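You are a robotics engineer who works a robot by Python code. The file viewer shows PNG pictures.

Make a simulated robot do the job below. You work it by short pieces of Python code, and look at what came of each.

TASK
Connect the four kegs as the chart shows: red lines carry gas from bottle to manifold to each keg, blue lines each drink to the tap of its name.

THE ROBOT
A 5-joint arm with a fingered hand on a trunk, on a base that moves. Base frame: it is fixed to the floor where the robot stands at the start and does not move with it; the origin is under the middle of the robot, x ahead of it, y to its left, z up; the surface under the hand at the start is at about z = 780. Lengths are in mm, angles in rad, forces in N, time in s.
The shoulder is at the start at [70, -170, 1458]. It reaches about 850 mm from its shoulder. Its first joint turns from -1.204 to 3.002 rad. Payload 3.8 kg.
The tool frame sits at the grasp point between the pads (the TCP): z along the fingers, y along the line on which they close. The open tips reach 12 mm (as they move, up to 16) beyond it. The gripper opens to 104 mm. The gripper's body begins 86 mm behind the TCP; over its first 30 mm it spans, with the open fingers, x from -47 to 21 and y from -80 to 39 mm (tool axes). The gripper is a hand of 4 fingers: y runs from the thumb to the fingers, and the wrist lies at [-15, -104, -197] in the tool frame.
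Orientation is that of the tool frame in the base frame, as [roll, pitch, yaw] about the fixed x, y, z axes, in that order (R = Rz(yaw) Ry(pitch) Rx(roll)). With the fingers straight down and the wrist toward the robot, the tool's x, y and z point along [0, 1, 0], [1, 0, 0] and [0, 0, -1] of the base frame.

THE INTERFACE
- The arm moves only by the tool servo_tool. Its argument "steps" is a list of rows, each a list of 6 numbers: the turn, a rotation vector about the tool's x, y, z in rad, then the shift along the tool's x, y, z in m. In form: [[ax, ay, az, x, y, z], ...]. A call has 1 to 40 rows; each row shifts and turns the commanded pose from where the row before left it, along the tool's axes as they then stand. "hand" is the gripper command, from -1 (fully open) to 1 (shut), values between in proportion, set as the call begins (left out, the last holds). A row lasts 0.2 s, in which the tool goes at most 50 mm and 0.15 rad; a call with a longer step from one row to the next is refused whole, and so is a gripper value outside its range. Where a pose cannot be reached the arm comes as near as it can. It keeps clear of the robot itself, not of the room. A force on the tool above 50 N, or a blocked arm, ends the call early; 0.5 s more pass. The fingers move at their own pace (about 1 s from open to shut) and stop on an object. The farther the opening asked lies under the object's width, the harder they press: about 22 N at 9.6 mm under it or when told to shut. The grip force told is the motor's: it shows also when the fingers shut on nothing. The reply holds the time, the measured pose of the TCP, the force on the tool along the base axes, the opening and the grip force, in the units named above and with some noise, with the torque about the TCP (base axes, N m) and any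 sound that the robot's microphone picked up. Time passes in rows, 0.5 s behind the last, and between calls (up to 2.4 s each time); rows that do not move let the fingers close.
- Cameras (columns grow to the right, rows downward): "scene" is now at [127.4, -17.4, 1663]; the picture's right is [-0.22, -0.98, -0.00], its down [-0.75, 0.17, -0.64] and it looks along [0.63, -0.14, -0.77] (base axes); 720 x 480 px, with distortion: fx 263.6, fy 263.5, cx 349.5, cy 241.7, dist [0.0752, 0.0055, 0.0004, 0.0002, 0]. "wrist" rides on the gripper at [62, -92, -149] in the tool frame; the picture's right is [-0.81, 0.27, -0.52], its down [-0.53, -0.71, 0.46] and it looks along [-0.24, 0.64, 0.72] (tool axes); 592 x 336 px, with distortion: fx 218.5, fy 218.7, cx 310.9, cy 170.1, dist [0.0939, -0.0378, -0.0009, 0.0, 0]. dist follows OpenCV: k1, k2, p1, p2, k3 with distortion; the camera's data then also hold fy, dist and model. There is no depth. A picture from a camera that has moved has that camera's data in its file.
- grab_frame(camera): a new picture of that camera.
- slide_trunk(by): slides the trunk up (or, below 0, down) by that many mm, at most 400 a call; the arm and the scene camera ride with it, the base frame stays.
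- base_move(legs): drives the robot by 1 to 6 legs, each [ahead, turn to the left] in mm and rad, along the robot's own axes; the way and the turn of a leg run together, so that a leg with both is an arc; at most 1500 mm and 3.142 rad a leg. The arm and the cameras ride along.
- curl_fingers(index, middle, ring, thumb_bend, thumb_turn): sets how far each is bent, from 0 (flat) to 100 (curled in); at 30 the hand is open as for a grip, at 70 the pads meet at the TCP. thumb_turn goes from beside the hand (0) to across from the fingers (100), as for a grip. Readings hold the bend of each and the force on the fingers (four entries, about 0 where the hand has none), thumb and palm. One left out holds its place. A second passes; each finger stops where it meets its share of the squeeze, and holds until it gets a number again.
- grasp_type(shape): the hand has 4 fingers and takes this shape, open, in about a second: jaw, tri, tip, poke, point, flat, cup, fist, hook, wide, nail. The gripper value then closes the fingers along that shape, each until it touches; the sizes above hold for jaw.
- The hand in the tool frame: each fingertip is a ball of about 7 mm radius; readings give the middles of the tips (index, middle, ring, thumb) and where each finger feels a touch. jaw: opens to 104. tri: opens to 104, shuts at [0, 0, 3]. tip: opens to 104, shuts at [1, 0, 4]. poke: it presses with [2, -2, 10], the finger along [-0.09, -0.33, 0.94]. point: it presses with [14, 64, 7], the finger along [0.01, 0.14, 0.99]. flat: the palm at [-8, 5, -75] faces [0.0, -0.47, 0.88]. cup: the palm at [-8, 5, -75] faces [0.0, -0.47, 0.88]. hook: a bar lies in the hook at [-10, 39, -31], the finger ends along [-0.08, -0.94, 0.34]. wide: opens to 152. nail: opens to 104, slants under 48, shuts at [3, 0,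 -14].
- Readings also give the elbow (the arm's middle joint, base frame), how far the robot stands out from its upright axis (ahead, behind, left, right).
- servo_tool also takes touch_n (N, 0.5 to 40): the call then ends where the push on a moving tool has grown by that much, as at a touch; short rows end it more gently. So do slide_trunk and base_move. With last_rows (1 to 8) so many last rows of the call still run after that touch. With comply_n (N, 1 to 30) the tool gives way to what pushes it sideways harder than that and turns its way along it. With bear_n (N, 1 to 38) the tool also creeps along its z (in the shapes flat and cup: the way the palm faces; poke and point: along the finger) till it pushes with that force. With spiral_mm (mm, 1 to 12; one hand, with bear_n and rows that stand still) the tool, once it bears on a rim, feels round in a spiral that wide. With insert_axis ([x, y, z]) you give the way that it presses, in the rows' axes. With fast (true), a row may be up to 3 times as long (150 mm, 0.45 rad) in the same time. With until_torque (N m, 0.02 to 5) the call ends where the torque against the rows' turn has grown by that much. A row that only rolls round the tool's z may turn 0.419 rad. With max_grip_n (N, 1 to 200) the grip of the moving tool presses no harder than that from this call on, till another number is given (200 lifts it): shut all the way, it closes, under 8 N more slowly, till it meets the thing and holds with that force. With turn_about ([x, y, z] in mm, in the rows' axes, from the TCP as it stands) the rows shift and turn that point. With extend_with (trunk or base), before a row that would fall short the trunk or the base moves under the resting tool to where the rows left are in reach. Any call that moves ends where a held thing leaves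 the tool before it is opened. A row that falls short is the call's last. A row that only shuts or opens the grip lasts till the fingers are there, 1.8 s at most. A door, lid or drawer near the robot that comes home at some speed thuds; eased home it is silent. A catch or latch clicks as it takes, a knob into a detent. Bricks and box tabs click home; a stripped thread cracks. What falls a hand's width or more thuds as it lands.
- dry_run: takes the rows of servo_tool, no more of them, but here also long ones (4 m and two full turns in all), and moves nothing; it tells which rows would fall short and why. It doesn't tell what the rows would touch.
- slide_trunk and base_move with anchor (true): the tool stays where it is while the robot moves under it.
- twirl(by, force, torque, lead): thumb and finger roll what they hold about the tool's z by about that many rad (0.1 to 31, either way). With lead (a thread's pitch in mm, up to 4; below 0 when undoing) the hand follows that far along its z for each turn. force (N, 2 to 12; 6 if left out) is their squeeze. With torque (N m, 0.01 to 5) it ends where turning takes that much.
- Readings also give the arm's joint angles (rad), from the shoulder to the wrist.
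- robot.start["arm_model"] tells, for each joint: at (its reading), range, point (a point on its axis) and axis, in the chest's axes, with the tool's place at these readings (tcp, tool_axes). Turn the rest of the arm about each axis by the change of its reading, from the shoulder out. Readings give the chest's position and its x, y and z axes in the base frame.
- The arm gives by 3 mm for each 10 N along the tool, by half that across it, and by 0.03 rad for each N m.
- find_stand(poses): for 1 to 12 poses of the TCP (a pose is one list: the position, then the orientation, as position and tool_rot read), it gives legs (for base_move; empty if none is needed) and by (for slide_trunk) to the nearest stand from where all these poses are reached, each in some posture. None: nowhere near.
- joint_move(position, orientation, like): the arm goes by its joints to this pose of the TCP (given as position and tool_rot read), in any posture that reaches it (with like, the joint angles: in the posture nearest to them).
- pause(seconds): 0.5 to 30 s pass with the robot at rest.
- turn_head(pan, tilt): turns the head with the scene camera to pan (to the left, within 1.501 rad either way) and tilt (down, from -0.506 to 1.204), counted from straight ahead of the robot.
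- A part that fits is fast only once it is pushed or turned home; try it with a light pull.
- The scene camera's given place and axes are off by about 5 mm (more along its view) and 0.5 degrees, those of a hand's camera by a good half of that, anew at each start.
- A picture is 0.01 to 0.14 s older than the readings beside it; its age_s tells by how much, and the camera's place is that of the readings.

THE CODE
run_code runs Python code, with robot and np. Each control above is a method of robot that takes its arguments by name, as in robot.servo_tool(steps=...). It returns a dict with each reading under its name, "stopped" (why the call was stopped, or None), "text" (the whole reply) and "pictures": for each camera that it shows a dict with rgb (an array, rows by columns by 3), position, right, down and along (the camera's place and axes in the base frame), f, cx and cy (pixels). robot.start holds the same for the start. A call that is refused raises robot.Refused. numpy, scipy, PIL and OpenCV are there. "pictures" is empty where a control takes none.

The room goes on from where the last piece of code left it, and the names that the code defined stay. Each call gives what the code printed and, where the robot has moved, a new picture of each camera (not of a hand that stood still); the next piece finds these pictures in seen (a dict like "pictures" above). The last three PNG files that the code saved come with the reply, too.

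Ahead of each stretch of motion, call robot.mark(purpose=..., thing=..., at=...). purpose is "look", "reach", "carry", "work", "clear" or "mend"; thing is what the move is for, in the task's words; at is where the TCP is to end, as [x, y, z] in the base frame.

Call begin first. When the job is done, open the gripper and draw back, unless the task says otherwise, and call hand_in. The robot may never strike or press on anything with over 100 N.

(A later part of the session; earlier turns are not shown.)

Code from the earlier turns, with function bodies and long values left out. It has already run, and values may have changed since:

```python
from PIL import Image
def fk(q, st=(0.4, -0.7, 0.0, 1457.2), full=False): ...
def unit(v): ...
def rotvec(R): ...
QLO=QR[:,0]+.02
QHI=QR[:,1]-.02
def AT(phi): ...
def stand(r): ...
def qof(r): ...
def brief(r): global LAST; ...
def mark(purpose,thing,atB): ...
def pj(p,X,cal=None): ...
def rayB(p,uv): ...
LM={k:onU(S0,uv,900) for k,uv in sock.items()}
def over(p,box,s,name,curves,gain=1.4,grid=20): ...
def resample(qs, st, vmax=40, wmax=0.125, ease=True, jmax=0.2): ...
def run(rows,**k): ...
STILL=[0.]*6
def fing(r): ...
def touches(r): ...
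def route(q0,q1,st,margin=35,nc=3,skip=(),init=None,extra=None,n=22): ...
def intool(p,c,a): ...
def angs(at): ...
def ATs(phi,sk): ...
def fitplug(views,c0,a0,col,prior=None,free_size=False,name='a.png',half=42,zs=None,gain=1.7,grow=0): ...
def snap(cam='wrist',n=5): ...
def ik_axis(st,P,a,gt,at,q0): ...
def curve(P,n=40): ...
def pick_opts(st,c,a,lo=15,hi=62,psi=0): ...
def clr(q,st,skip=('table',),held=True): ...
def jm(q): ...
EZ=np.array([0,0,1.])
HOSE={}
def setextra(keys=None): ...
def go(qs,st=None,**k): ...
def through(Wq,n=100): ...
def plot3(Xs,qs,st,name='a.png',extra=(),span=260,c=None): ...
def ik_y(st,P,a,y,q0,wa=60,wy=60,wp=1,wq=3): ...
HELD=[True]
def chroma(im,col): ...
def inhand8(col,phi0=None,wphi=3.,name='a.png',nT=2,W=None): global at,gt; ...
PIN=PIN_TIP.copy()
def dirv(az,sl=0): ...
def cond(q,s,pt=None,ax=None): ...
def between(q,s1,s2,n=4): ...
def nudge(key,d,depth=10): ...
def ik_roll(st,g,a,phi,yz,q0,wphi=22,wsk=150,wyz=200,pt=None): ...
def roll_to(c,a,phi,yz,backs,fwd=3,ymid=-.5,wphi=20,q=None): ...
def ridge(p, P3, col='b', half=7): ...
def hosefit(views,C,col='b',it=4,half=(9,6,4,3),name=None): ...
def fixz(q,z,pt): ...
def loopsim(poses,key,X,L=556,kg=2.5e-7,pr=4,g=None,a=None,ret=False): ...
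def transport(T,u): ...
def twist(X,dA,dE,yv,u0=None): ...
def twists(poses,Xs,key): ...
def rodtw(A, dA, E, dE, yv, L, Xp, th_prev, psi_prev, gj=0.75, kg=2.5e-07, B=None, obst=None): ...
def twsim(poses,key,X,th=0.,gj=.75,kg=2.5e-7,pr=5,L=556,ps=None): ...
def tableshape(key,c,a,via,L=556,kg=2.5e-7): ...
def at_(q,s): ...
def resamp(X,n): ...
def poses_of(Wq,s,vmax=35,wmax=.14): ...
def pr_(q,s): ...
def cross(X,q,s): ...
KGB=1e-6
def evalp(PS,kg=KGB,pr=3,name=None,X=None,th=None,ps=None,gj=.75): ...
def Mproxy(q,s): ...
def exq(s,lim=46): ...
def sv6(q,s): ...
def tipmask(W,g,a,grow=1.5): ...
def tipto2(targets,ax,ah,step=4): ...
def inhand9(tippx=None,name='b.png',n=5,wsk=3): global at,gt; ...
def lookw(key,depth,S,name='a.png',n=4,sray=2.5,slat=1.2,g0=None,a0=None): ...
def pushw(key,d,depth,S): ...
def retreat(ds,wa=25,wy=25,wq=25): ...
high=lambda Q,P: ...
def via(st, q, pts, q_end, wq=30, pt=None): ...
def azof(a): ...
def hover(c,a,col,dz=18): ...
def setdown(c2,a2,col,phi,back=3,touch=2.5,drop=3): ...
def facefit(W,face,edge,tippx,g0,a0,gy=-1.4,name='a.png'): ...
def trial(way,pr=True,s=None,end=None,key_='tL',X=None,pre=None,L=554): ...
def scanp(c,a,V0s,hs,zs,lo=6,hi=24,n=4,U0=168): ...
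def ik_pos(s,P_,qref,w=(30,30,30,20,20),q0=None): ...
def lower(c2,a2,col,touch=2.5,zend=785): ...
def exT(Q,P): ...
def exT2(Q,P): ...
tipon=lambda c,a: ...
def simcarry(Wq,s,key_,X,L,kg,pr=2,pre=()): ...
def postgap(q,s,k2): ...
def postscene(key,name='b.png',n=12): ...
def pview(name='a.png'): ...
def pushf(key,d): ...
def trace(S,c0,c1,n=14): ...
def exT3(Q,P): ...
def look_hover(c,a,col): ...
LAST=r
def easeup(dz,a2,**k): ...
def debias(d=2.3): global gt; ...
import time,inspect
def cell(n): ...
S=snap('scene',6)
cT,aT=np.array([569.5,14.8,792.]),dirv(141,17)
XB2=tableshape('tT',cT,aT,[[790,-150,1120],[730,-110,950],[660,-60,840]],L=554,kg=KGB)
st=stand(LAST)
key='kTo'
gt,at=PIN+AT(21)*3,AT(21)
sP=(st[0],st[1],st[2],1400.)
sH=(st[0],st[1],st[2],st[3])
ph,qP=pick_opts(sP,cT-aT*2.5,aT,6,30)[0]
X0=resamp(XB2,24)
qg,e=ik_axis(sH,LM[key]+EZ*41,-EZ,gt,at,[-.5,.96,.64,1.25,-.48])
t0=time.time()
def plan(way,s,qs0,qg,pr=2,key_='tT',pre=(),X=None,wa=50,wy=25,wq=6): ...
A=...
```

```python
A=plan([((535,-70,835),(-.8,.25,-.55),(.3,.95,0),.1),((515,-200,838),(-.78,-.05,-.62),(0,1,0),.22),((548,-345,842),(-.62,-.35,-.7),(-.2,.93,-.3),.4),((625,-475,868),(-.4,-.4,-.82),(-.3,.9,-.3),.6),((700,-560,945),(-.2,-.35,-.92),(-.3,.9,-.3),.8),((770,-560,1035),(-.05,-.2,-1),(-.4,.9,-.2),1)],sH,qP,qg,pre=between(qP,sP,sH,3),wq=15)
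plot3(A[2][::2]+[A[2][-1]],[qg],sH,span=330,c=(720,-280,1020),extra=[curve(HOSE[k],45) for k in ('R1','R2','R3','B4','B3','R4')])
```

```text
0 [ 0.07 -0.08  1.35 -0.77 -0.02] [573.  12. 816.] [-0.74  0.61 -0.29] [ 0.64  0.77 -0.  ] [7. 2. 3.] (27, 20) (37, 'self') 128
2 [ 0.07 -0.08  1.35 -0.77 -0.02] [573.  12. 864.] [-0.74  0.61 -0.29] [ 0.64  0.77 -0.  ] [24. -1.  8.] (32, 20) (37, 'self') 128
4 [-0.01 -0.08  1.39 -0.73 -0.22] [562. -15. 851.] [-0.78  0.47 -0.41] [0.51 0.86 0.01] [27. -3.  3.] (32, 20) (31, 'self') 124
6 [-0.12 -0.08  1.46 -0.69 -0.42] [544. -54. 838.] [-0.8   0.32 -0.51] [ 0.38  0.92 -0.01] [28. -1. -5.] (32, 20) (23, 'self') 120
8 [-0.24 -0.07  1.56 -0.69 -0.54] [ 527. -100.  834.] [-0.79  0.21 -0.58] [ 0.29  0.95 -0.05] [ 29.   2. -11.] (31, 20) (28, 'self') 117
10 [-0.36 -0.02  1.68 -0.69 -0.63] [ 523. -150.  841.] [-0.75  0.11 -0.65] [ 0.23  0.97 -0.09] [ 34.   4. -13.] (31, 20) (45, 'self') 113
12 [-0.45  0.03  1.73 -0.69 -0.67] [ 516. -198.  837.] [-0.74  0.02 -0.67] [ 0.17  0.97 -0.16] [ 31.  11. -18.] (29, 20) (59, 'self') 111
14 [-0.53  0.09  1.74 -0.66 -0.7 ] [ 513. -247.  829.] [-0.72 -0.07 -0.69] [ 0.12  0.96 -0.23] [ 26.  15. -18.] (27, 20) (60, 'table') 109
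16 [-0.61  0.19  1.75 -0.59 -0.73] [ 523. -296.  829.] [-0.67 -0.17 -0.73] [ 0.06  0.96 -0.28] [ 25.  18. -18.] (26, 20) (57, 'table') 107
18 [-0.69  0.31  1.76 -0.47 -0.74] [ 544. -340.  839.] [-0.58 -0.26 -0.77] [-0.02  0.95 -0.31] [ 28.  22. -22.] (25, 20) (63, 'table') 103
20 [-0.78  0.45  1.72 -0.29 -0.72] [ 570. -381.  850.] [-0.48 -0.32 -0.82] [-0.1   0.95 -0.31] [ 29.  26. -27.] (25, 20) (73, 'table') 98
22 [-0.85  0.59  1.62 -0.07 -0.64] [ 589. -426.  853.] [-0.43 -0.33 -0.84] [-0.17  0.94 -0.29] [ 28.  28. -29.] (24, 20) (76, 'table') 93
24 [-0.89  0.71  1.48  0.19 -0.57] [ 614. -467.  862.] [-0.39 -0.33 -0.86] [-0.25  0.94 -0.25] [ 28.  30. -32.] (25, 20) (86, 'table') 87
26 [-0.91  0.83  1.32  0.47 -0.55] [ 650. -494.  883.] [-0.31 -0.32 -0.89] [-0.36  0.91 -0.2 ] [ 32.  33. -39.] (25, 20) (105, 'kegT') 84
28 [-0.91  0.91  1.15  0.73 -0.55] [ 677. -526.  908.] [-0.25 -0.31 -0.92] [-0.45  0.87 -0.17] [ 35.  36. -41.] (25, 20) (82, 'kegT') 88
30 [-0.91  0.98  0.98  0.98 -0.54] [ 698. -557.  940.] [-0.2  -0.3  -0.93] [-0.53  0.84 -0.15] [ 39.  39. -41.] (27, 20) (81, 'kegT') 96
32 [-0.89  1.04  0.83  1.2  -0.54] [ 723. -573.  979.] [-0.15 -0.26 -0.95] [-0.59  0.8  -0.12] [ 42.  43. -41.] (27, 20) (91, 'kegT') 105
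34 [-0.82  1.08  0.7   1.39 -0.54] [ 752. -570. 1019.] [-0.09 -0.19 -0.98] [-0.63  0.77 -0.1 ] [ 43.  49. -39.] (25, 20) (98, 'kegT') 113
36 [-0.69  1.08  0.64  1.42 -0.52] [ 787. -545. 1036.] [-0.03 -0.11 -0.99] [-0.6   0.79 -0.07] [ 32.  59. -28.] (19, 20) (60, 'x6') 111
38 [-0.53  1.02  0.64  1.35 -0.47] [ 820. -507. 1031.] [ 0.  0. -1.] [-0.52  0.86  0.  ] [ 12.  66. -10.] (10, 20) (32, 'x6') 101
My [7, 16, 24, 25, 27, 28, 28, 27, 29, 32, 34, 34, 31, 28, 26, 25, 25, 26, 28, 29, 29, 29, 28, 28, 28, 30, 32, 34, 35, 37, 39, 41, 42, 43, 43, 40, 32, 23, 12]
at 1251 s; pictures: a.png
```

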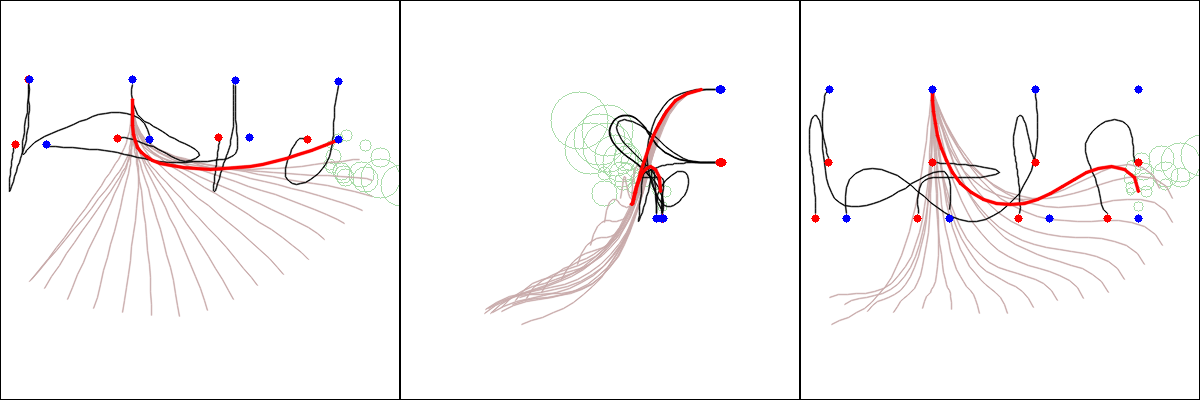

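```python
WAY=[((535,-70,838),(-.8,.25,-.55),(.3,.95,0),.1),((515,-200,838),(-.78,-.05,-.62),(0,1,0),.22),((548,-345,842),(-.62,-.35,-.7),(-.2,.93,-.3),.4),((625,-475,868),(-.4,-.4,-.82),(-.3,.9,-.3),.6),((700,-560,945),(-.2,-.35,-.92),(-.3,.9,-.3),.8),((770,-560,1035),(-.05,-.2,-1),(-.4,.9,-.2),1)]
HOSE['B2']=XB2;setextra(['R5','R2','R1','R3','B4','B3','R4','B2'])
q0=qof(LAST);sP=(st[0],st[1],st[2],1405.)
ph,qP=pick_opts(sP,cT-aT*2.5,aT,6,30)[0];print(ph,qP.round(2),clr(q0,st,()),clr(qP,st,()),clr(qP,sP))
B=route(q0,qP,st,margin=45,nc=4,n=30)
qs=resample(B,st,vmax=42,wmax=.135,jmax=.16);print(len(qs))
for q in list(qs[::2])+[qs[-1]]: p,R=fk(q,st);print(q.round(2),p.round(),R[:,2].round(2),clr(q,st,())[:2],round(sv6(q,st)))
```

```text
21.024491118620276 [ 0.07 -0.08  1.33 -0.75 -0.02] (29, 'tapbar', 18) (37, 'self', 2) (10, 'x7', 20)
48
[-0.75  1.89  1.55  0.3  -1.57] [ 885. -193. 1211.] [ 0.29  0.94 -0.16] (29, 'tapbar') 94
[-0.77  1.9   1.55  0.38 -1.38] [ 874. -194. 1204.] [ 0.34  0.92 -0.18] (35, 'x7') 96
[-0.78  1.91  1.54  0.47 -1.13] [ 860. -196. 1194.] [ 0.39  0.89 -0.25] (41, 'x7') 98
[-0.79  1.92  1.54  0.56 -0.87] [ 845. -198. 1187.] [ 0.43  0.84 -0.34] (44, 'tapbar') 102
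[-0.79  1.93  1.54  0.64 -0.61] [ 829. -201. 1181.] [ 0.45  0.77 -0.45] (44, 'x5') 106
[-0.8   1.94  1.54  0.7  -0.34] [ 814. -204. 1178.] [ 0.43  0.69 -0.58] (47, 'x5') 111
[-0.79  1.96  1.54  0.75 -0.07] [ 800. -206. 1178.] [ 0.39  0.59 -0.7 ] (59, 'x5') 115
[-0.77  1.97  1.55  0.77  0.21] [ 789. -206. 1181.] [ 0.34  0.48 -0.81] (72, 'x7') 118
[-0.75  1.97  1.57  0.73  0.5 ] [ 786. -203. 1187.] [ 0.3   0.37 -0.88] (68, 'x7') 119
[-0.7   1.94  1.62  0.57  0.71] [ 802. -198. 1190.] [ 0.34  0.3  -0.89] (51, 'x7') 111
[-0.66  1.83  1.68  0.27  0.7 ] [ 835. -206. 1179.] [ 0.5   0.24 -0.83] (25, 'x7') 98
[-0.65  1.67  1.75 -0.04  0.52] [ 859. -240. 1149.] [ 0.67  0.12 -0.73] (31, 'x5') 83
[-0.66  1.47  1.83 -0.35  0.24] [ 852. -297. 1101.] [ 0.78 -0.07 -0.62] (-15, 'x3') 61
[-0.69  1.26  1.89 -0.59 -0.05] [ 815. -350. 1051.] [ 0.8  -0.24 -0.55] (-13, 'x3') 51
[-0.72  1.07  1.94 -0.77 -0.31] [ 760. -391. 1006.] [ 0.77 -0.36 -0.52] (30, 'x5') 56
[-0.75  0.87  1.99 -0.91 -0.56] [ 692. -418.  967.] [ 0.73 -0.44 -0.53] (70, 'kegG') 68
[-0.77  0.66  2.02 -1.01 -0.78] [ 618. -426.  934.] [ 0.67 -0.48 -0.57] (132, 'kegG') 84
[-0.77  0.43  2.04 -1.06 -0.97] [ 543. -408.  905.] [ 0.59 -0.48 -0.65] (110, 'table') 98
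[-0.71  0.21  2.   -1.04 -1.03] [ 492. -351.  879.] [ 0.49 -0.44 -0.76] (76, 'self') 108
[-0.58  0.07  1.91 -0.96 -0.93] [ 485. -276.  860.] [ 0.39 -0.37 -0.84] (60, 'self') 112
[-0.44  0.    1.79 -0.88 -0.74] [ 499. -203.  849.] [ 0.29 -0.3  -0.91] (51, 'self') 116
[-0.28 -0.04  1.65 -0.82 -0.52] [ 523. -132.  846.] [ 0.18 -0.2  -0.96] (39, 'self') 120
[-0.11 -0.06  1.5  -0.78 -0.28] [549. -60. 850.] [ 0.07 -0.08 -0.99] (30, 'self') 124
[ 0.04 -0.08  1.35 -0.75 -0.06] [572.   0. 861.] [-0.04  0.03 -1.  ] (38, 'self') 127
[ 0.07 -0.08  1.33 -0.75 -0.02] [576.  11. 863.] [-0.06  0.04 -1.  ] (37, 'self') 127
at 1251 s; pictures: none, as the robot has not moved
```

```python
gt=PIN.copy()
Wq=[q0]
for P_,f in (((800,-210,1215),.08),((700,-200,1190),.25),((620,-140,1080),.52),((580,-50,950),.8)):
    Wq.append(ik_pos(st,np.array(P_,float),q0*(1-f)+qP*f,w=(20,20,20,25,30)))
Wq.append(qP);print(np.round(Wq,2))
qs=resample(through(Wq),st,vmax=42,wmax=.135,jmax=.16);print(len(qs))
for q in list(qs[::2])+[qs[-1]]: p,R=fk(q,st);print(q.round(2),p.round(),R[:,2].round(2),clr(q,st,())[:2],round(sv6(q,st)))
def exR(Q,P):
    t=np.linspace(0,1,len(Q));return np.r_[np.maximum(0,P[:,0]-np.interp(t,[0,.25,1],[890,700,640]))*1.,np.maximum(0,-240-P[:,1])]
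B=route(q0,qP,st,margin=45,nc=4,n=30,init=Wq[1:-1],extra=exR)
qs2=resample(B,st,vmax=42,wmax=.135,jmax=.16);print(len(qs2))
for q in list(qs2[::2])+[qs2[-1]]: p,R=fk(q,st);print(q.round(2),p.round(),R[:,2].round(2),clr(q,st,())[:2],round(sv6(q,st)))
```

```text
[[-0.75  1.89  1.55  0.3  -1.57]
 [-0.63  1.56  1.52  0.79 -1.52]
 [-0.67  1.37  1.7   0.87 -1.29]
 [-0.58  0.36  2.1  -0.06 -0.71]
 [-0.27 -0.05  1.81 -0.52 -0.31]
 [ 0.07 -0.08  1.33 -0.75 -0.02]]
33
[-0.75  1.89  1.55  0.3  -1.57] [ 885. -193. 1211.] [ 0.29  0.94 -0.16] (29, 'tapbar') 94
[-0.69  1.79  1.53  0.5  -1.56] [ 859. -195. 1221.] [ 0.22  0.97 -0.06] (44, 'board') 103
[-0.64  1.64  1.52  0.72 -1.54] [ 819. -202. 1221.] [0.16 0.98 0.08] (41, 'tapbar') 119
[-0.64  1.49  1.56  0.83 -1.46] [ 773. -211. 1200.] [0.19 0.97 0.16] (11, 'x3') 128
[-0.67  1.4   1.67  0.87 -1.33] [ 714. -202. 1189.] [0.22 0.96 0.17] (22, 'x5') 130
[-0.67  1.25  1.77  0.84 -1.19] [ 671. -192. 1181.] [0.32 0.93 0.19] (34, 'x3') 126
[-0.66  1.06  1.88  0.71 -1.08] [ 646. -177. 1170.] [0.48 0.86 0.16] (60, 'x3') 115
[-0.65  0.87  1.97  0.53 -0.99] [ 635. -163. 1155.] [0.65 0.76 0.08] (104, 'x3') 104
[-0.63  0.69  2.04  0.32 -0.91] [ 631. -153. 1136.] [ 0.77  0.63 -0.05] (124, 'x3') 96
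[-0.61  0.53  2.08  0.13 -0.82] [ 627. -147. 1113.] [ 0.84  0.5  -0.22] (128, 'self') 93
[-0.58  0.38  2.1  -0.04 -0.73] [ 620. -142. 1086.] [ 0.83  0.39 -0.39] (110, 'self') 92
[-0.54  0.24  2.08 -0.18 -0.62] [ 612. -132. 1053.] [ 0.77  0.3  -0.56] (92, 'self') 93
[-0.46  0.11  2.01 -0.3  -0.52] [ 602. -111. 1016.] [ 0.65  0.24 -0.72] (74, 'self') 95
[-0.36 -0.01  1.91 -0.43 -0.4 ] [587. -76. 977.] [ 0.49  0.21 -0.85] (47, 'self') 99
[-0.21 -0.06  1.74 -0.57 -0.25] [579. -37. 936.] [ 0.28  0.17 -0.95] (31, 'self') 107
[-0.03 -0.08  1.48 -0.7  -0.09] [576.  -3. 886.] [ 0.05  0.09 -0.99] (29, 'self') 120
[ 0.07 -0.08  1.33 -0.75 -0.02] [576.  11. 863.] [-0.06  0.04 -1.  ] (37, 'self') 127
[ 0.07 -0.08  1.33 -0.75 -0.02] [576.  11. 863.] [-0.06  0.04 -1.  ] (37, 'self') 127
33
[-0.75  1.89  1.55  0.3  -1.57] [ 885. -193. 1211.] [ 0.29  0.94 -0.16] (29, 'tapbar') 94
[-0.72  1.86  1.61  0.38 -1.43] [ 850. -177. 1214.] [ 0.28  0.95 -0.12] (32, 'x7') 98
[-0.67  1.81  1.69  0.46 -1.24] [ 808. -160. 1220.] [ 0.29  0.95 -0.1 ] (45, 'x7') 102
[-0.62  1.75  1.78  0.5  -1.02] [ 772. -147. 1226.] [ 0.32  0.94 -0.11] (61, 'x5') 104
[-0.58  1.68  1.85  0.51 -0.8 ] [ 742. -138. 1229.] [ 0.37  0.92 -0.14] (65, 'x5') 104
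[-0.55  1.6   1.92  0.47 -0.58] [ 721. -132. 1228.] [ 0.43  0.88 -0.2 ] (48, 'x3') 103
[-0.53  1.5   1.97  0.41 -0.38] [ 707. -129. 1220.] [ 0.49  0.83 -0.28] (42, 'x3') 100
[-0.52  1.37  2.    0.34 -0.21] [ 699. -129. 1207.] [ 0.53  0.77 -0.35] (52, 'x3') 97
[-0.51  1.22  2.02  0.26 -0.08] [ 693. -131. 1188.] [ 0.55  0.72 -0.42] (74, 'x3') 95
[-0.5   1.05  2.02  0.2   0.02] [ 688. -134. 1163.] [ 0.57  0.67 -0.49] (72, 'x3') 94
[-0.48  0.84  1.99  0.15  0.09] [ 683. -134. 1132.] [ 0.57  0.62 -0.54] (75, 'x3') 93
[-0.45  0.61  1.93  0.09  0.11] [ 676. -128. 1092.] [ 0.56  0.57 -0.6 ] (92, 'x3') 92
[-0.37  0.37  1.84 -0.01  0.11] [ 668. -107. 1041.] [ 0.53  0.5  -0.68] (95, 'x7') 93
[-0.26  0.18  1.72 -0.19  0.09] [656. -72. 980.] [ 0.42  0.4  -0.81] (80, 'x7') 96
[-0.13  0.06  1.58 -0.43  0.08] [636. -37. 925.] [ 0.24  0.28 -0.93] (67, 'self') 104
[ 0.   -0.03  1.43 -0.67  0.04] [603.  -9. 882.] [ 0.04  0.12 -0.99] (50, 'self') 119
[ 0.07 -0.08  1.33 -0.75 -0.02] [576.  11. 863.] [-0.06  0.04 -1.  ] (37, 'self') 127
[ 0.07 -0.08  1.33 -0.75 -0.02] [576.  11. 863.] [-0.06  0.04 -1.  ] (37, 'self') 127
at 1251 s; pictures: none, as the robot has not moved
```

```python
def tipgap(q,s,X,tips=None):
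    p,R=fk(q,s);T=np.array(LAST['fingertips'] if tips is None else tips,float);T=np.vstack([T,T-[0,0,15],T-[0,0,30]]);Xd=curve(X,200);return round(np.linalg.norm((p+T@R.T)[:,None]-Xd[None],axis=-1).min()-11)
def exR(Q,P):
    t=np.linspace(0,1,len(Q));return np.r_[np.maximum(0,P[:,0]-np.interp(t,[0,.25,1],[890,700,640]))*1.,np.maximum(0,-240-P[:,1]),np.maximum(0,P[:,1]+np.interp(P[:,0],[640,800,890],[-50,195,193]))*1.5]
B=route(q0,qP,st,margin=45,nc=4,n=30,init=Wq[1:-1],extra=exR)
qs2=resample(B,st,vmax=42,wmax=.135,jmax=.16);print(len(qs2),LAST['fingertips'])
for q in list(qs2[::2])+[qs2[-1]]: p,R=fk(q,st);print(q.round(2),p.round(),R[:,2].round(2),clr(q,st,())[:2],round(sv6(q,st)),tipgap(q,st,XB2))
```

```text
34 [[0.0, 23.7, 3.6], [-9.7, -3.7, -47.0], [-25.0, -5.9, -55.2], [-0.6, -25.4, 2.4]]
[-0.75  1.89  1.55  0.3  -1.57] [ 885. -193. 1211.] [ 0.29  0.94 -0.16] (29, 'tapbar') 94 19
[-0.7   1.76  1.58  0.44 -1.59] [ 844. -194. 1205.] [ 0.22  0.97 -0.06] (43, 'x5') 102 18
[-0.63  1.58  1.7   0.54 -1.7 ] [ 776. -173. 1215.] [0.1  0.98 0.14] (43, 'x3') 112 61
[-0.57  1.38  1.92  0.41 -1.82] [ 704. -137. 1231.] [0.1  0.94 0.33] (63, 'x3') 106 131
[-0.56  1.17  2.07  0.22 -1.75] [ 676. -125. 1228.] [0.31 0.87 0.39] (43, 'x3') 98 164
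[-0.55  1.01  2.13  0.12 -1.63] [ 670. -125. 1217.] [0.51 0.78 0.36] (45, 'x3') 94 160
[-0.54  0.87  2.15  0.04 -1.5 ] [ 671. -128. 1200.] [0.67 0.68 0.29] (62, 'x3') 93 148
[-0.52  0.74  2.15 -0.02 -1.36] [ 672. -131. 1179.] [0.8  0.58 0.17] (88, 'x3') 92 135
[-0.5   0.61  2.13 -0.08 -1.21] [ 673. -132. 1154.] [0.88 0.47 0.03] (120, 'x3') 92 123
[-0.47  0.49  2.1  -0.13 -1.07] [ 673. -130. 1125.] [ 0.92  0.38 -0.13] (124, 'self') 92 114
[-0.44  0.38  2.05 -0.18 -0.92] [ 670. -124. 1093.] [ 0.9  0.3 -0.3] (110, 'self') 93 106
[-0.39  0.27  1.99 -0.23 -0.76] [ 664. -112. 1058.] [ 0.85  0.25 -0.47] (96, 'self') 94 101
[-0.33  0.18  1.9  -0.29 -0.61] [ 656.  -93. 1019.] [ 0.74  0.21 -0.64] (83, 'self') 96 95
[-0.25  0.09  1.78 -0.37 -0.46] [645. -68. 977.] [ 0.59  0.19 -0.78] (72, 'self') 100 89
[-0.14  0.02  1.64 -0.47 -0.31] [631. -39. 933.] [ 0.4   0.16 -0.9 ] (60, 'self') 106 78
[-0.02 -0.03  1.47 -0.61 -0.16] [612. -13. 892.] [ 0.18  0.1  -0.98] (47, 'self') 115 64
[ 0.06 -0.07  1.34 -0.73 -0.04] [583.   7. 867.] [-0.02  0.05 -1.  ] (40, 'self') 125 59
[ 0.07 -0.08  1.33 -0.75 -0.02] [576.  11. 863.] [-0.06  0.04 -1.  ] (37, 'self') 127 58
at 1251 s; pictures: none, as the robot has not moved
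```

```python
print(min(tipgap(q,st,XB2) for q in qs2),min(clr(q,st,())[:2] for q in qs2))
mark('reach','the free plug of the blue TONIC line',cT+EZ*70)
r=go(qs2,hand=.4)
W1=snap(n=4);P,R=W1['pose']
slp=lambda sl,w=3:(lambda c,a:[(min(c[2]+27*a[2]-3*np.sqrt(1-a[2]**2),c[2]+15*a[2]-8*np.sqrt(1-a[2]**2))-780)*2,(np.degrees(np.arcsin(-a[2]))-sl)*w])
for sl in (5,12,19,26):
    c,a=fitplug([W1],cT,dirv(141,sl),'b',slp(sl),half=40,name='a.png' if sl==19 else None,grow=-1);print(sl,c.round(1),azof(a),round(fitplug.cost,2),(P+R@PIN-c).round(1),angs(R.T@a))
c,a=fitplug([W1,S],cT,aT,'b',slp(17,.05),half=40,name='b.png',grow=-1);print(c.round(1),azof(a),np.degrees(np.arcsin(-a[2])).round(1))
```

```text
18 (29, 'tapbar')
t=1257.7 stop=None P=[575.    9.4 863.2] F=[-0.5 -0.5 -0.1] T=[ 0.02 -0.01  0.03] w=29.4 gf=0.1 q=[ 0.068 -0.08   1.328 -0.756 -0.024] st=[ 170.537 -300.52     0.858 1473.   ]
    ["joints allow a turn about the tool's z of: [0.0, 0.0]"]
5 [568.8  15.8 789.4] 144.8 6.6 [ 5.2 -6.  69.5] phi 8.8 skew -4.0
12 [568.5  15.2 791. ] 142.1 5.72 [ 5.4 -5.4 67.9] phi 15.8 skew -1.3
19 [568.4  14.6 792.5] 138.2 3.74 [ 5.6 -4.7 66.4] phi 22.8 skew 2.5
26 [567.7  14.1 794.6] 135.5 2.38 [ 6.2 -4.2 64.3] phi 29.9 skew 4.8
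[567.3  13.8 795.8] 134.2 29.3
at 1258 s; pictures: scene, wrist, a.png, b.png
```

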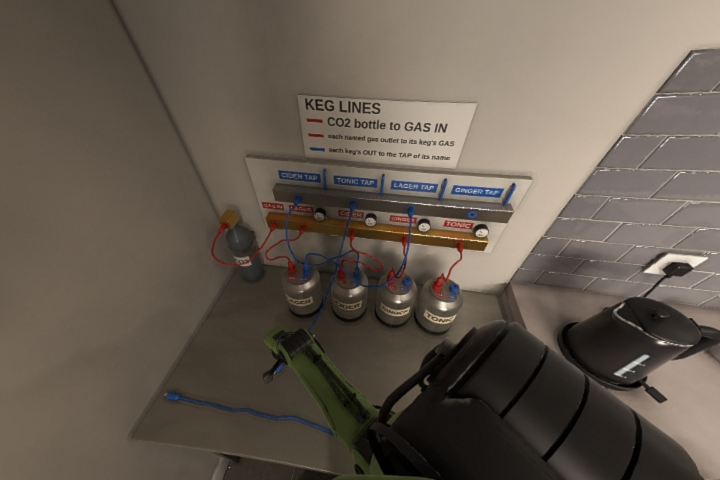

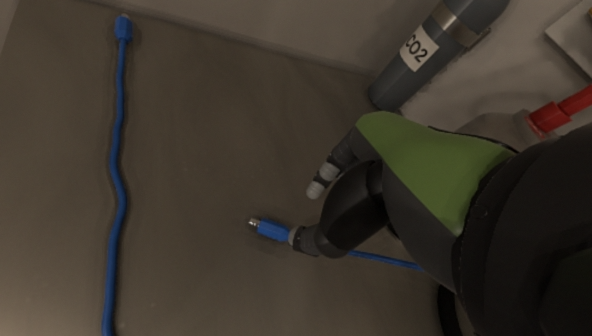

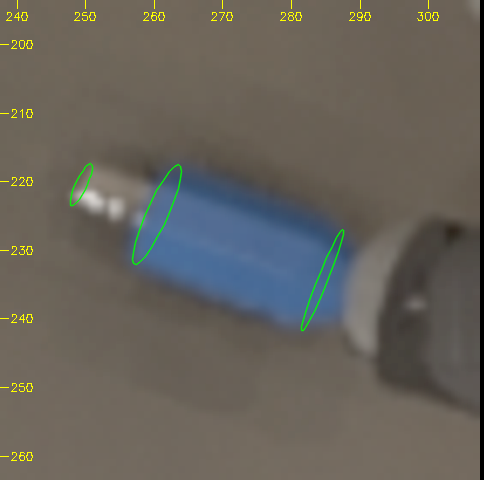

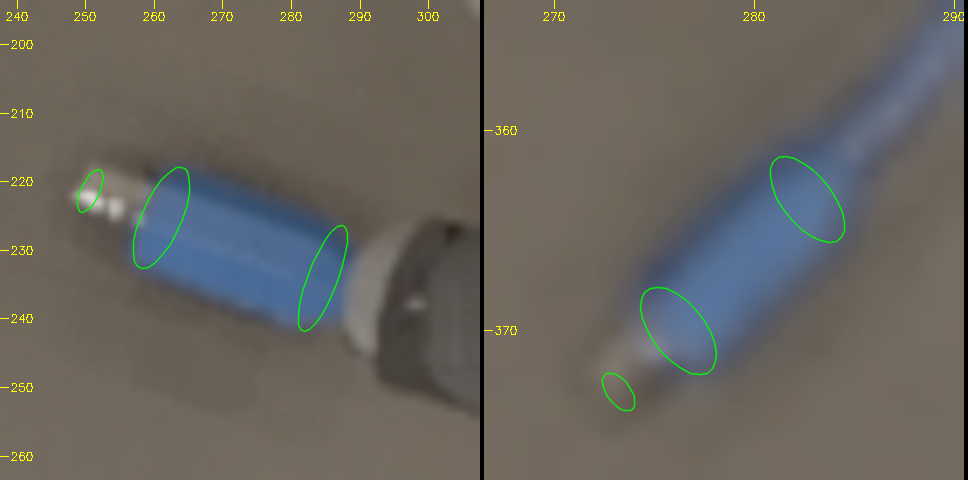

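```python
def ridge(p,uv,dirn,half=6):
    # centre of the blue line across direction dirn
    from scipy.ndimage import map_coordinates
    ch=chroma(p['rgb'].astype(float),'b');t=np.linspace(-half,half,61);P_=np.array(uv)[None]+t[:,None]*unit(np.array(dirn,float))[None]
    v=map_coordinates(ch,[P_[:,1],P_[:,0]],order=1);v=np.clip(v-(v.min()+v.max())/2*.9-v.min()*.1,0,None) ;return (P_*v[:,None]).sum(0)/v.sum()
hw=np.array([ridge(W1,(u,253+(u-350)*15/70),(0,1),7) for u in (360,375,390,405,415)]);print(hw.round(1))
hs=np.array([ridge(S,uv,(1,.8),5) for uv in ((287,359),(292,353),(297,346),(303,338),(309,329),(315,319))]);print(hs.round(1))
rays=[rayB(S,uv) for uv in hs];nS=unit(np.cross(rays[0][1],rays[3][1]))
for uv in hw:
    o,d=rayB(W1,uv);best_=None
    for (o1,d1),(o2,d2) in zip(rays[:-1],rays[1:]):
        n=np.cross(d1,d2);t=(o1-o)@n/(d@n);X=o+d*t;u=pj(S,X)
        if min(pj(S,o1+d1*500)[0],pj(S,o2+d2*500)[0])<=u[0]<=max(pj(S,o1+d1*500)[0],pj(S,o2+d2*500)[0]): best_=X
    if best_ is not None: v=best_-c;print(best_.round(1),azof(-v),np.degrees(np.arctan2(v[2],np.hypot(*v[:2]))).round(1),np.linalg.norm(v).round())
ims=[]
for sl in (15,22,29):
    c_,a_=fitplug([W1],cT,dirv(141,sl),'b',slp(sl),half=40,name=None,grow=-1)
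    X=tableshape('tT',c_,a_,[[790,-150,1120],[730,-110,950],[660,-60,840]],L=554,kg=KGB)
    ims.append(over(W1,(235,205,435,285),4,None,[X,np.array([c_+a_*27,c_-a_*60])],1.7,10))
Image.fromarray(np.vstack(ims)).save('a.png')
```

```text
[[360.  254.1]
 [375.  257.2]
 [390.  260.6]
 [405.  263.9]
 [415.  266.1]]
[[286.8 358.8]
 [291.8 352.9]
 [297.  346. ]
 [302.6 337.7]
 [308.9 328.9]
 [315.2 319.2]]
[623.7 -37.  846.3] 138.0 33.6 91.0
[630.9 -43.4 855.6] 138.0 34.9 104.0
[635.3 -49.4 866.5] 137.1 37.3 117.0
[642.4 -55.2 873.9] 137.4 37.4 128.0
[647.1 -58.9 878.5] 137.7 37.4 136.0
at 1258 s; pictures: a.png
```

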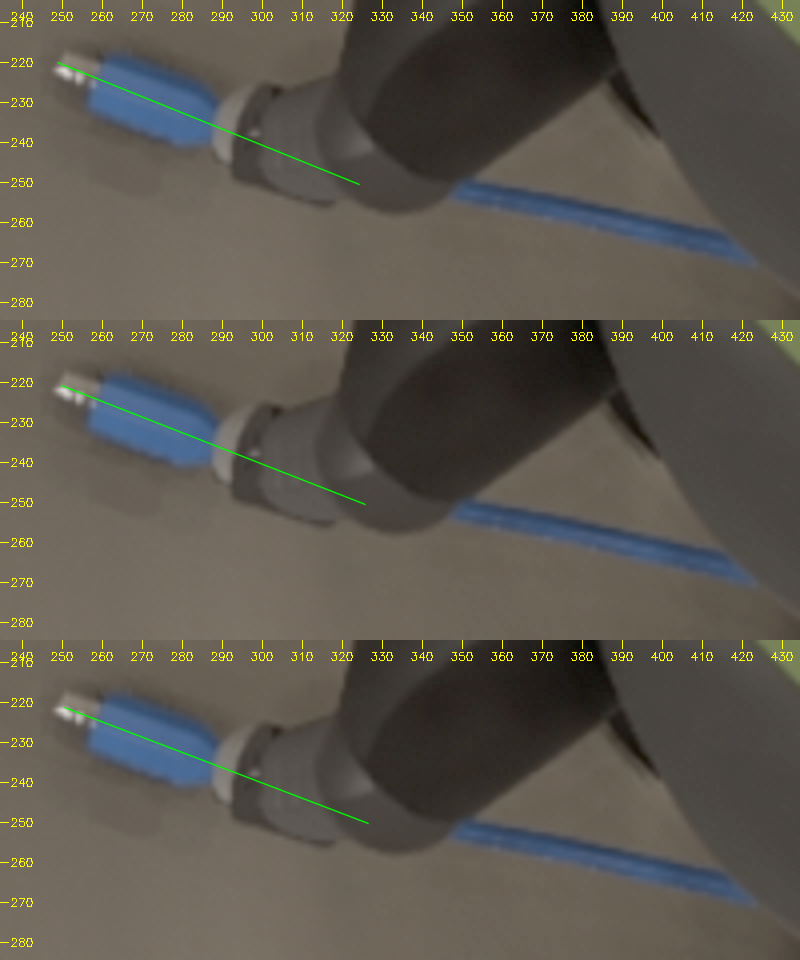

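```python
cT,aT=np.array([567.8,14.1,794.8]),dirv(136.5,26)
st=stand(LAST);q0=qof(LAST);pm,Rm=W1['pose'];pf,Rf=fk(q0,st);off=(pf+Rf@PIN)-(pm+Rm@PIN);print(off.round(1),rotvec(Rm@Rf.T).round(3))
for z in (1330,1370,1405,1440):
    s=(st[0],st[1],st[2],z)
    print(z,[(round(ph),q.round(2)) for ph,q in pick_opts(s,cT-aT*2.5,aT,6,50)])
    for ph,wy_ in ((27,200),(27,40)):
        q=ik_roll(s,cT-aT*2.5+off,aT,ph,0,q0,wphi=30,wyz=wy_);R=fk(q,s)[1];print('   ',q.round(2),angs(R.T@aT),R[:,1].round(3),clr(q,s)[:2])
```

```text
[ 1.2 -0.8  0.7] [ 0.002 -0.001  0.003]
1330 [(34, array([ 0.02, -0.1 ,  1.65, -1.02,  0.06]))]
    [ 0.02 -0.1   1.65 -1.02  0.06] phi 33.5 skew 0.2 [0.685 0.728 0.001] (10, 'x7')
    [ 0.01 -0.1   1.66 -1.    0.04] phi 33.1 skew 0.2 [0.678 0.735 0.021] (10, 'x7')
1370 [(33, array([ 0.03, -0.09,  1.5 , -0.88,  0.07]))]
    [ 0.03 -0.09  1.51 -0.88  0.06] phi 33.1 skew 0.2 [0.685 0.728 0.001] (10, 'x7')
    [ 0.02 -0.09  1.51 -0.86  0.04] phi 32.8 skew 0.2 [0.679 0.734 0.02 ] (10, 'x7')
1405 [(33, array([ 0.05, -0.08,  1.35, -0.75,  0.08]))]
    [ 0.05 -0.08  1.36 -0.76  0.06] phi 32.8 skew 0.2 [0.686 0.728 0.001] (10, 'x7')
    [ 0.04 -0.09  1.36 -0.73  0.04] phi 32.5 skew 0.2 [0.679 0.734 0.019] (10, 'x7')
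1440 [(33, array([ 0.09, -0.07,  1.17, -0.61,  0.08]))]
    [ 0.09 -0.08  1.18 -0.62  0.06] phi 32.6 skew 0.2 [0.686 0.728 0.001] (10, 'x7')
    [ 0.08 -0.08  1.18 -0.6   0.05] phi 32.3 skew 0.2 [0.68  0.733 0.018] (11, 'x7')
at 1258 s; pictures: none, as the robot has not moved
```

```python
qa=ik_roll(st,cT-aT*2.5+off+EZ*19,aT,32,0,q0,wphi=20,wyz=120);print(qa.round(2),angs(fk(qa,st)[1].T@aT))
qm=ik_roll(st,cT-aT*2.5+off+EZ*42,aT,32,0,q0,wphi=20,wyz=120)
mark('reach','the free plug of the blue TONIC line',cT+EZ*3)
r=go(resample(through([q0,qm,qa]),st,vmax=18,wmax=.07),hand=.45)
W2=snap(n=3);P,R=W2['pose']
for vs,nm in (([W2],'a.png'),([W1,W2],None)):
    c,a=fitplug(vs,cT,aT,'b',slp(26,1.),half=36,name=nm,grow=-1);print(c.round(1),azof(a),np.degrees(np.arcsin(-a[2])).round(1),round(fitplug.cost,2),(P+R@PIN-c+a*2.5).round(1),angs(R.T@a))
```

```text
[ 0.11 -0.08  1.1  -0.56  0.07] phi 32.7 skew 0.0
t=1259.1 stop=None P=[572.8  11.4 817.4] F=[-0.3 -0.   0.8] T=[ 0.01 -0.01 -0.01] w=28.0 gf=0.0 q=[ 0.113 -0.075  1.096 -0.559  0.079] st=[ 170.537 -300.52     0.858 1473.   ]
    ["joints allow a turn about the tool's z of: [0.0, 0.0]"]
[569.8  13.1 794.5] 136.5 26.0 2.09 [-0.1 -0.9 20.5] phi 32.9 skew -0.3
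[568.8  13.5 794.6] 136.2 26.1 9.56 [ 0.9 -1.3 20.4] phi 32.9 skew -0.1
at 1259 s; pictures: scene, wrist, a.png
```

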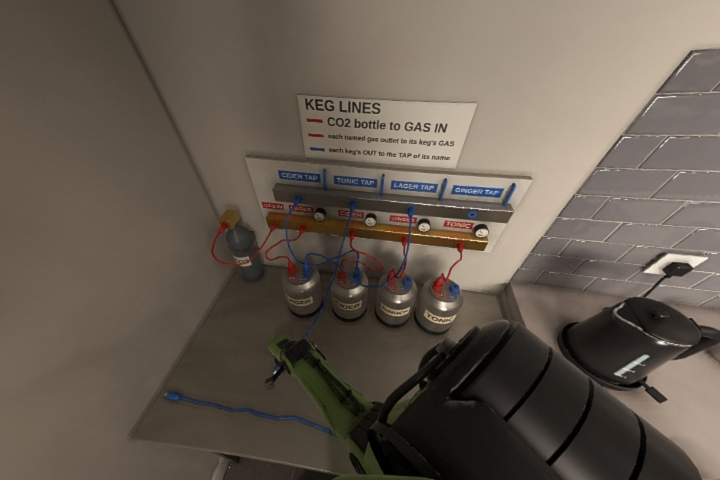

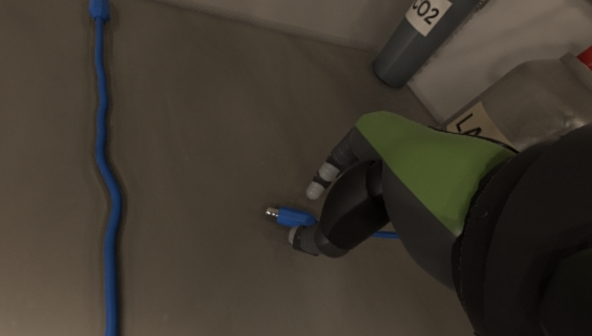

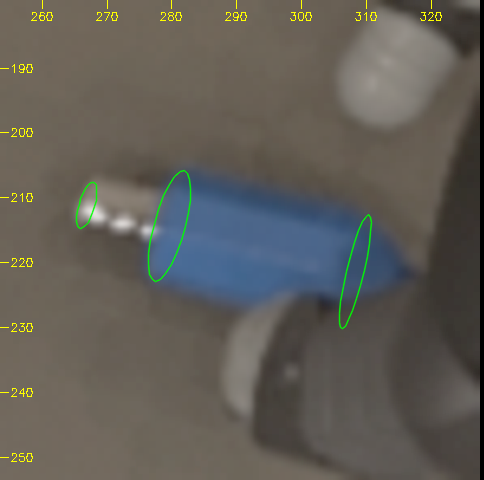

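```python
cT,aT=np.array([569.5,13.2,794.5]),dirv(136.5,26)
r=robot.slide_trunk(by=-20.3,touch_n=2.5);brief(r)
W=snap(n=3);P,R=W['pose']
cc,aa=fitplug([W],cT,aT,'b',slp(26,1.),half=34,name='a.png',grow=-2);g_,a_=intool(W,cc,aa);print(cc.round(1),'plug in tool',g_.round(1),angs(a_),'offset',round((g_[2]-3.3)*a_[0]-(g_[0]-.3)*a_[2],1),touches(r),LAST['fingertips'])
```

```text
t=1261.1 stop=None P=[571.3  12.4 795.9] F=[-0.4  0.8 -0.9] T=[ 0.    0.07 -0.01] w=28.0 gf=0.1 q=[ 0.113 -0.075  1.094 -0.557  0.079] st=[ 170.908 -300.271    0.858 1452.   ]
[567.9  13.  794.6] plug in tool [ 3.4 -1.2  1.9] phi 33.1 skew 0.7 offset -2.9 [] [[0.1, 22.0, 3.7], [-9.7, -3.7, -47.0], [-24.8, -7.8, -56.2], [0.2, -22.7, 3.5]]
at 1261 s; pictures: scene, wrist, a.png
```

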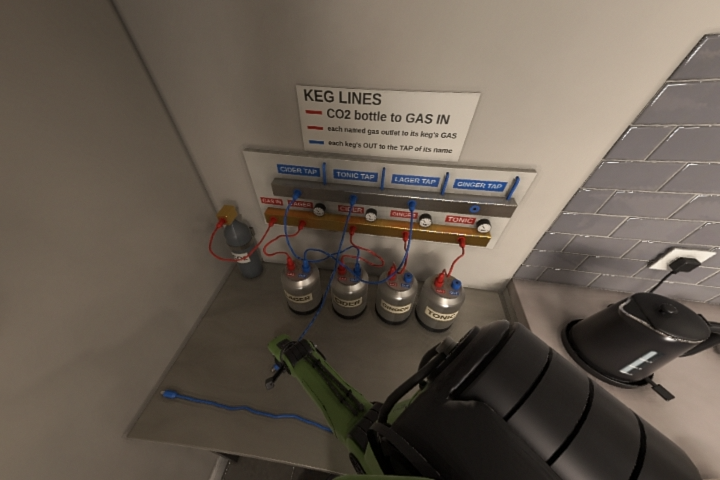

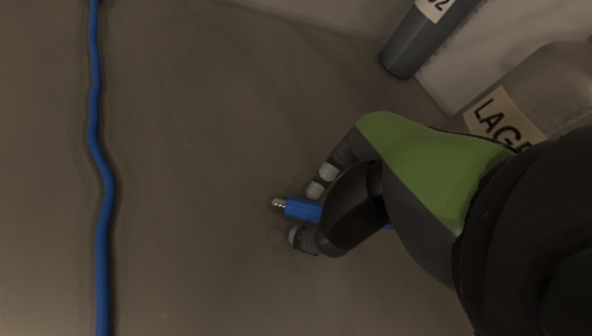

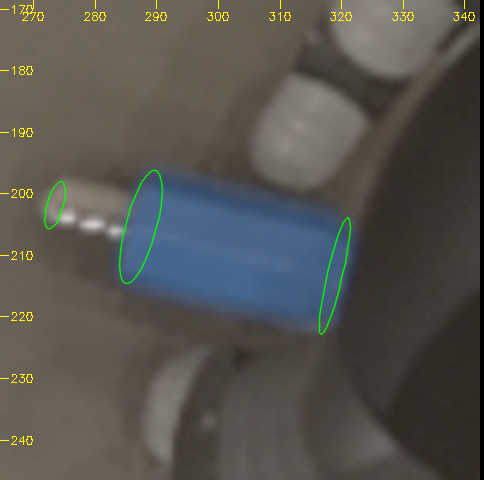

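```python
r=easeup(2.7,aT)
W=snap(n=3);P,R=W['pose']
cc,aa=fitplug([W],cT,aT,'b',slp(26,1.),half=34,name='a.png',grow=-2);g_,a_=intool(W,cc,aa);o_=round((g_[2]-3.3)*a_[0]-(g_[0]-.3)*a_[2],1);print(cc.round(1),'plug in tool',g_.round(1),angs(a_),'offset',o_,touches(r))
if -1.3<o_<1.2 and not touches(r):
    r=run([STILL]*5,hand=1);fing(r);HELD[0]=True
    gt,at=g_.copy(),ATs(33,0);inhand8('b',33,2.5,name='b.png',nT=0)
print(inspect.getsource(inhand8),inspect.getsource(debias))
```

```text
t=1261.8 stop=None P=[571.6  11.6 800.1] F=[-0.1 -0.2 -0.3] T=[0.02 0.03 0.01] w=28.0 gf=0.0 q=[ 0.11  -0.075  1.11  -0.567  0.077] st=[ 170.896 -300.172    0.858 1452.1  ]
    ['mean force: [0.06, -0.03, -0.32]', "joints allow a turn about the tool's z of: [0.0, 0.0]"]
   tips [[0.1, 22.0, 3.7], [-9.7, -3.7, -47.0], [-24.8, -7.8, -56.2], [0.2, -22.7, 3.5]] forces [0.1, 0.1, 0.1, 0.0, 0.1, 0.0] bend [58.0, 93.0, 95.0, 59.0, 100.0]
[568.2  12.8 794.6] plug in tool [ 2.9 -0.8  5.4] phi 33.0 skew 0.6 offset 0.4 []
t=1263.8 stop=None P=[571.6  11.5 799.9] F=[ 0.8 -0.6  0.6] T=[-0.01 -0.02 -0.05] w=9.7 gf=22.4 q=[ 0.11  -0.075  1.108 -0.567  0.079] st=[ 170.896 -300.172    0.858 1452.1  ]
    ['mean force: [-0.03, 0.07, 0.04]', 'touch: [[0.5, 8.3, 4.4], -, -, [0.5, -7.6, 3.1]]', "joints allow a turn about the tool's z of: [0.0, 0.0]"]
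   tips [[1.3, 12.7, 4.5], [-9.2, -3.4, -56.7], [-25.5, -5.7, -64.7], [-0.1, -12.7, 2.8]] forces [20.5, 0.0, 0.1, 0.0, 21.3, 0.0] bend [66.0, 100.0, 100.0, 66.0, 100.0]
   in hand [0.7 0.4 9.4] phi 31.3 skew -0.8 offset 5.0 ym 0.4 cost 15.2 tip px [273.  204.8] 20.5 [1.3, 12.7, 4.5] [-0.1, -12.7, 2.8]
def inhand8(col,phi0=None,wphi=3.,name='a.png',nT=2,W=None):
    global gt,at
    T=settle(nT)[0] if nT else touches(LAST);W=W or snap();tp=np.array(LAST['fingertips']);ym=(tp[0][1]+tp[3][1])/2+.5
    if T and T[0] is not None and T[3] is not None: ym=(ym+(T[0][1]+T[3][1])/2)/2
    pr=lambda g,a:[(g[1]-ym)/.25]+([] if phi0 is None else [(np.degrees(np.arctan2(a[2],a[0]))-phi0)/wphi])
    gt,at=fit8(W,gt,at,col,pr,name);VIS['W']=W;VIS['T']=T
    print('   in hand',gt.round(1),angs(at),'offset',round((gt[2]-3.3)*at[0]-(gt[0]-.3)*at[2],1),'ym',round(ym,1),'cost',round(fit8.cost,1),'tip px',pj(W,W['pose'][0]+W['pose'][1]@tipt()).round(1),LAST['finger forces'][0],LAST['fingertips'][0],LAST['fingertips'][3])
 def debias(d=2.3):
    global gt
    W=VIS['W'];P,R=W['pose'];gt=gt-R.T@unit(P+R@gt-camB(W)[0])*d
at 1264 s; pictures: scene, wrist, a.png, b.png
```

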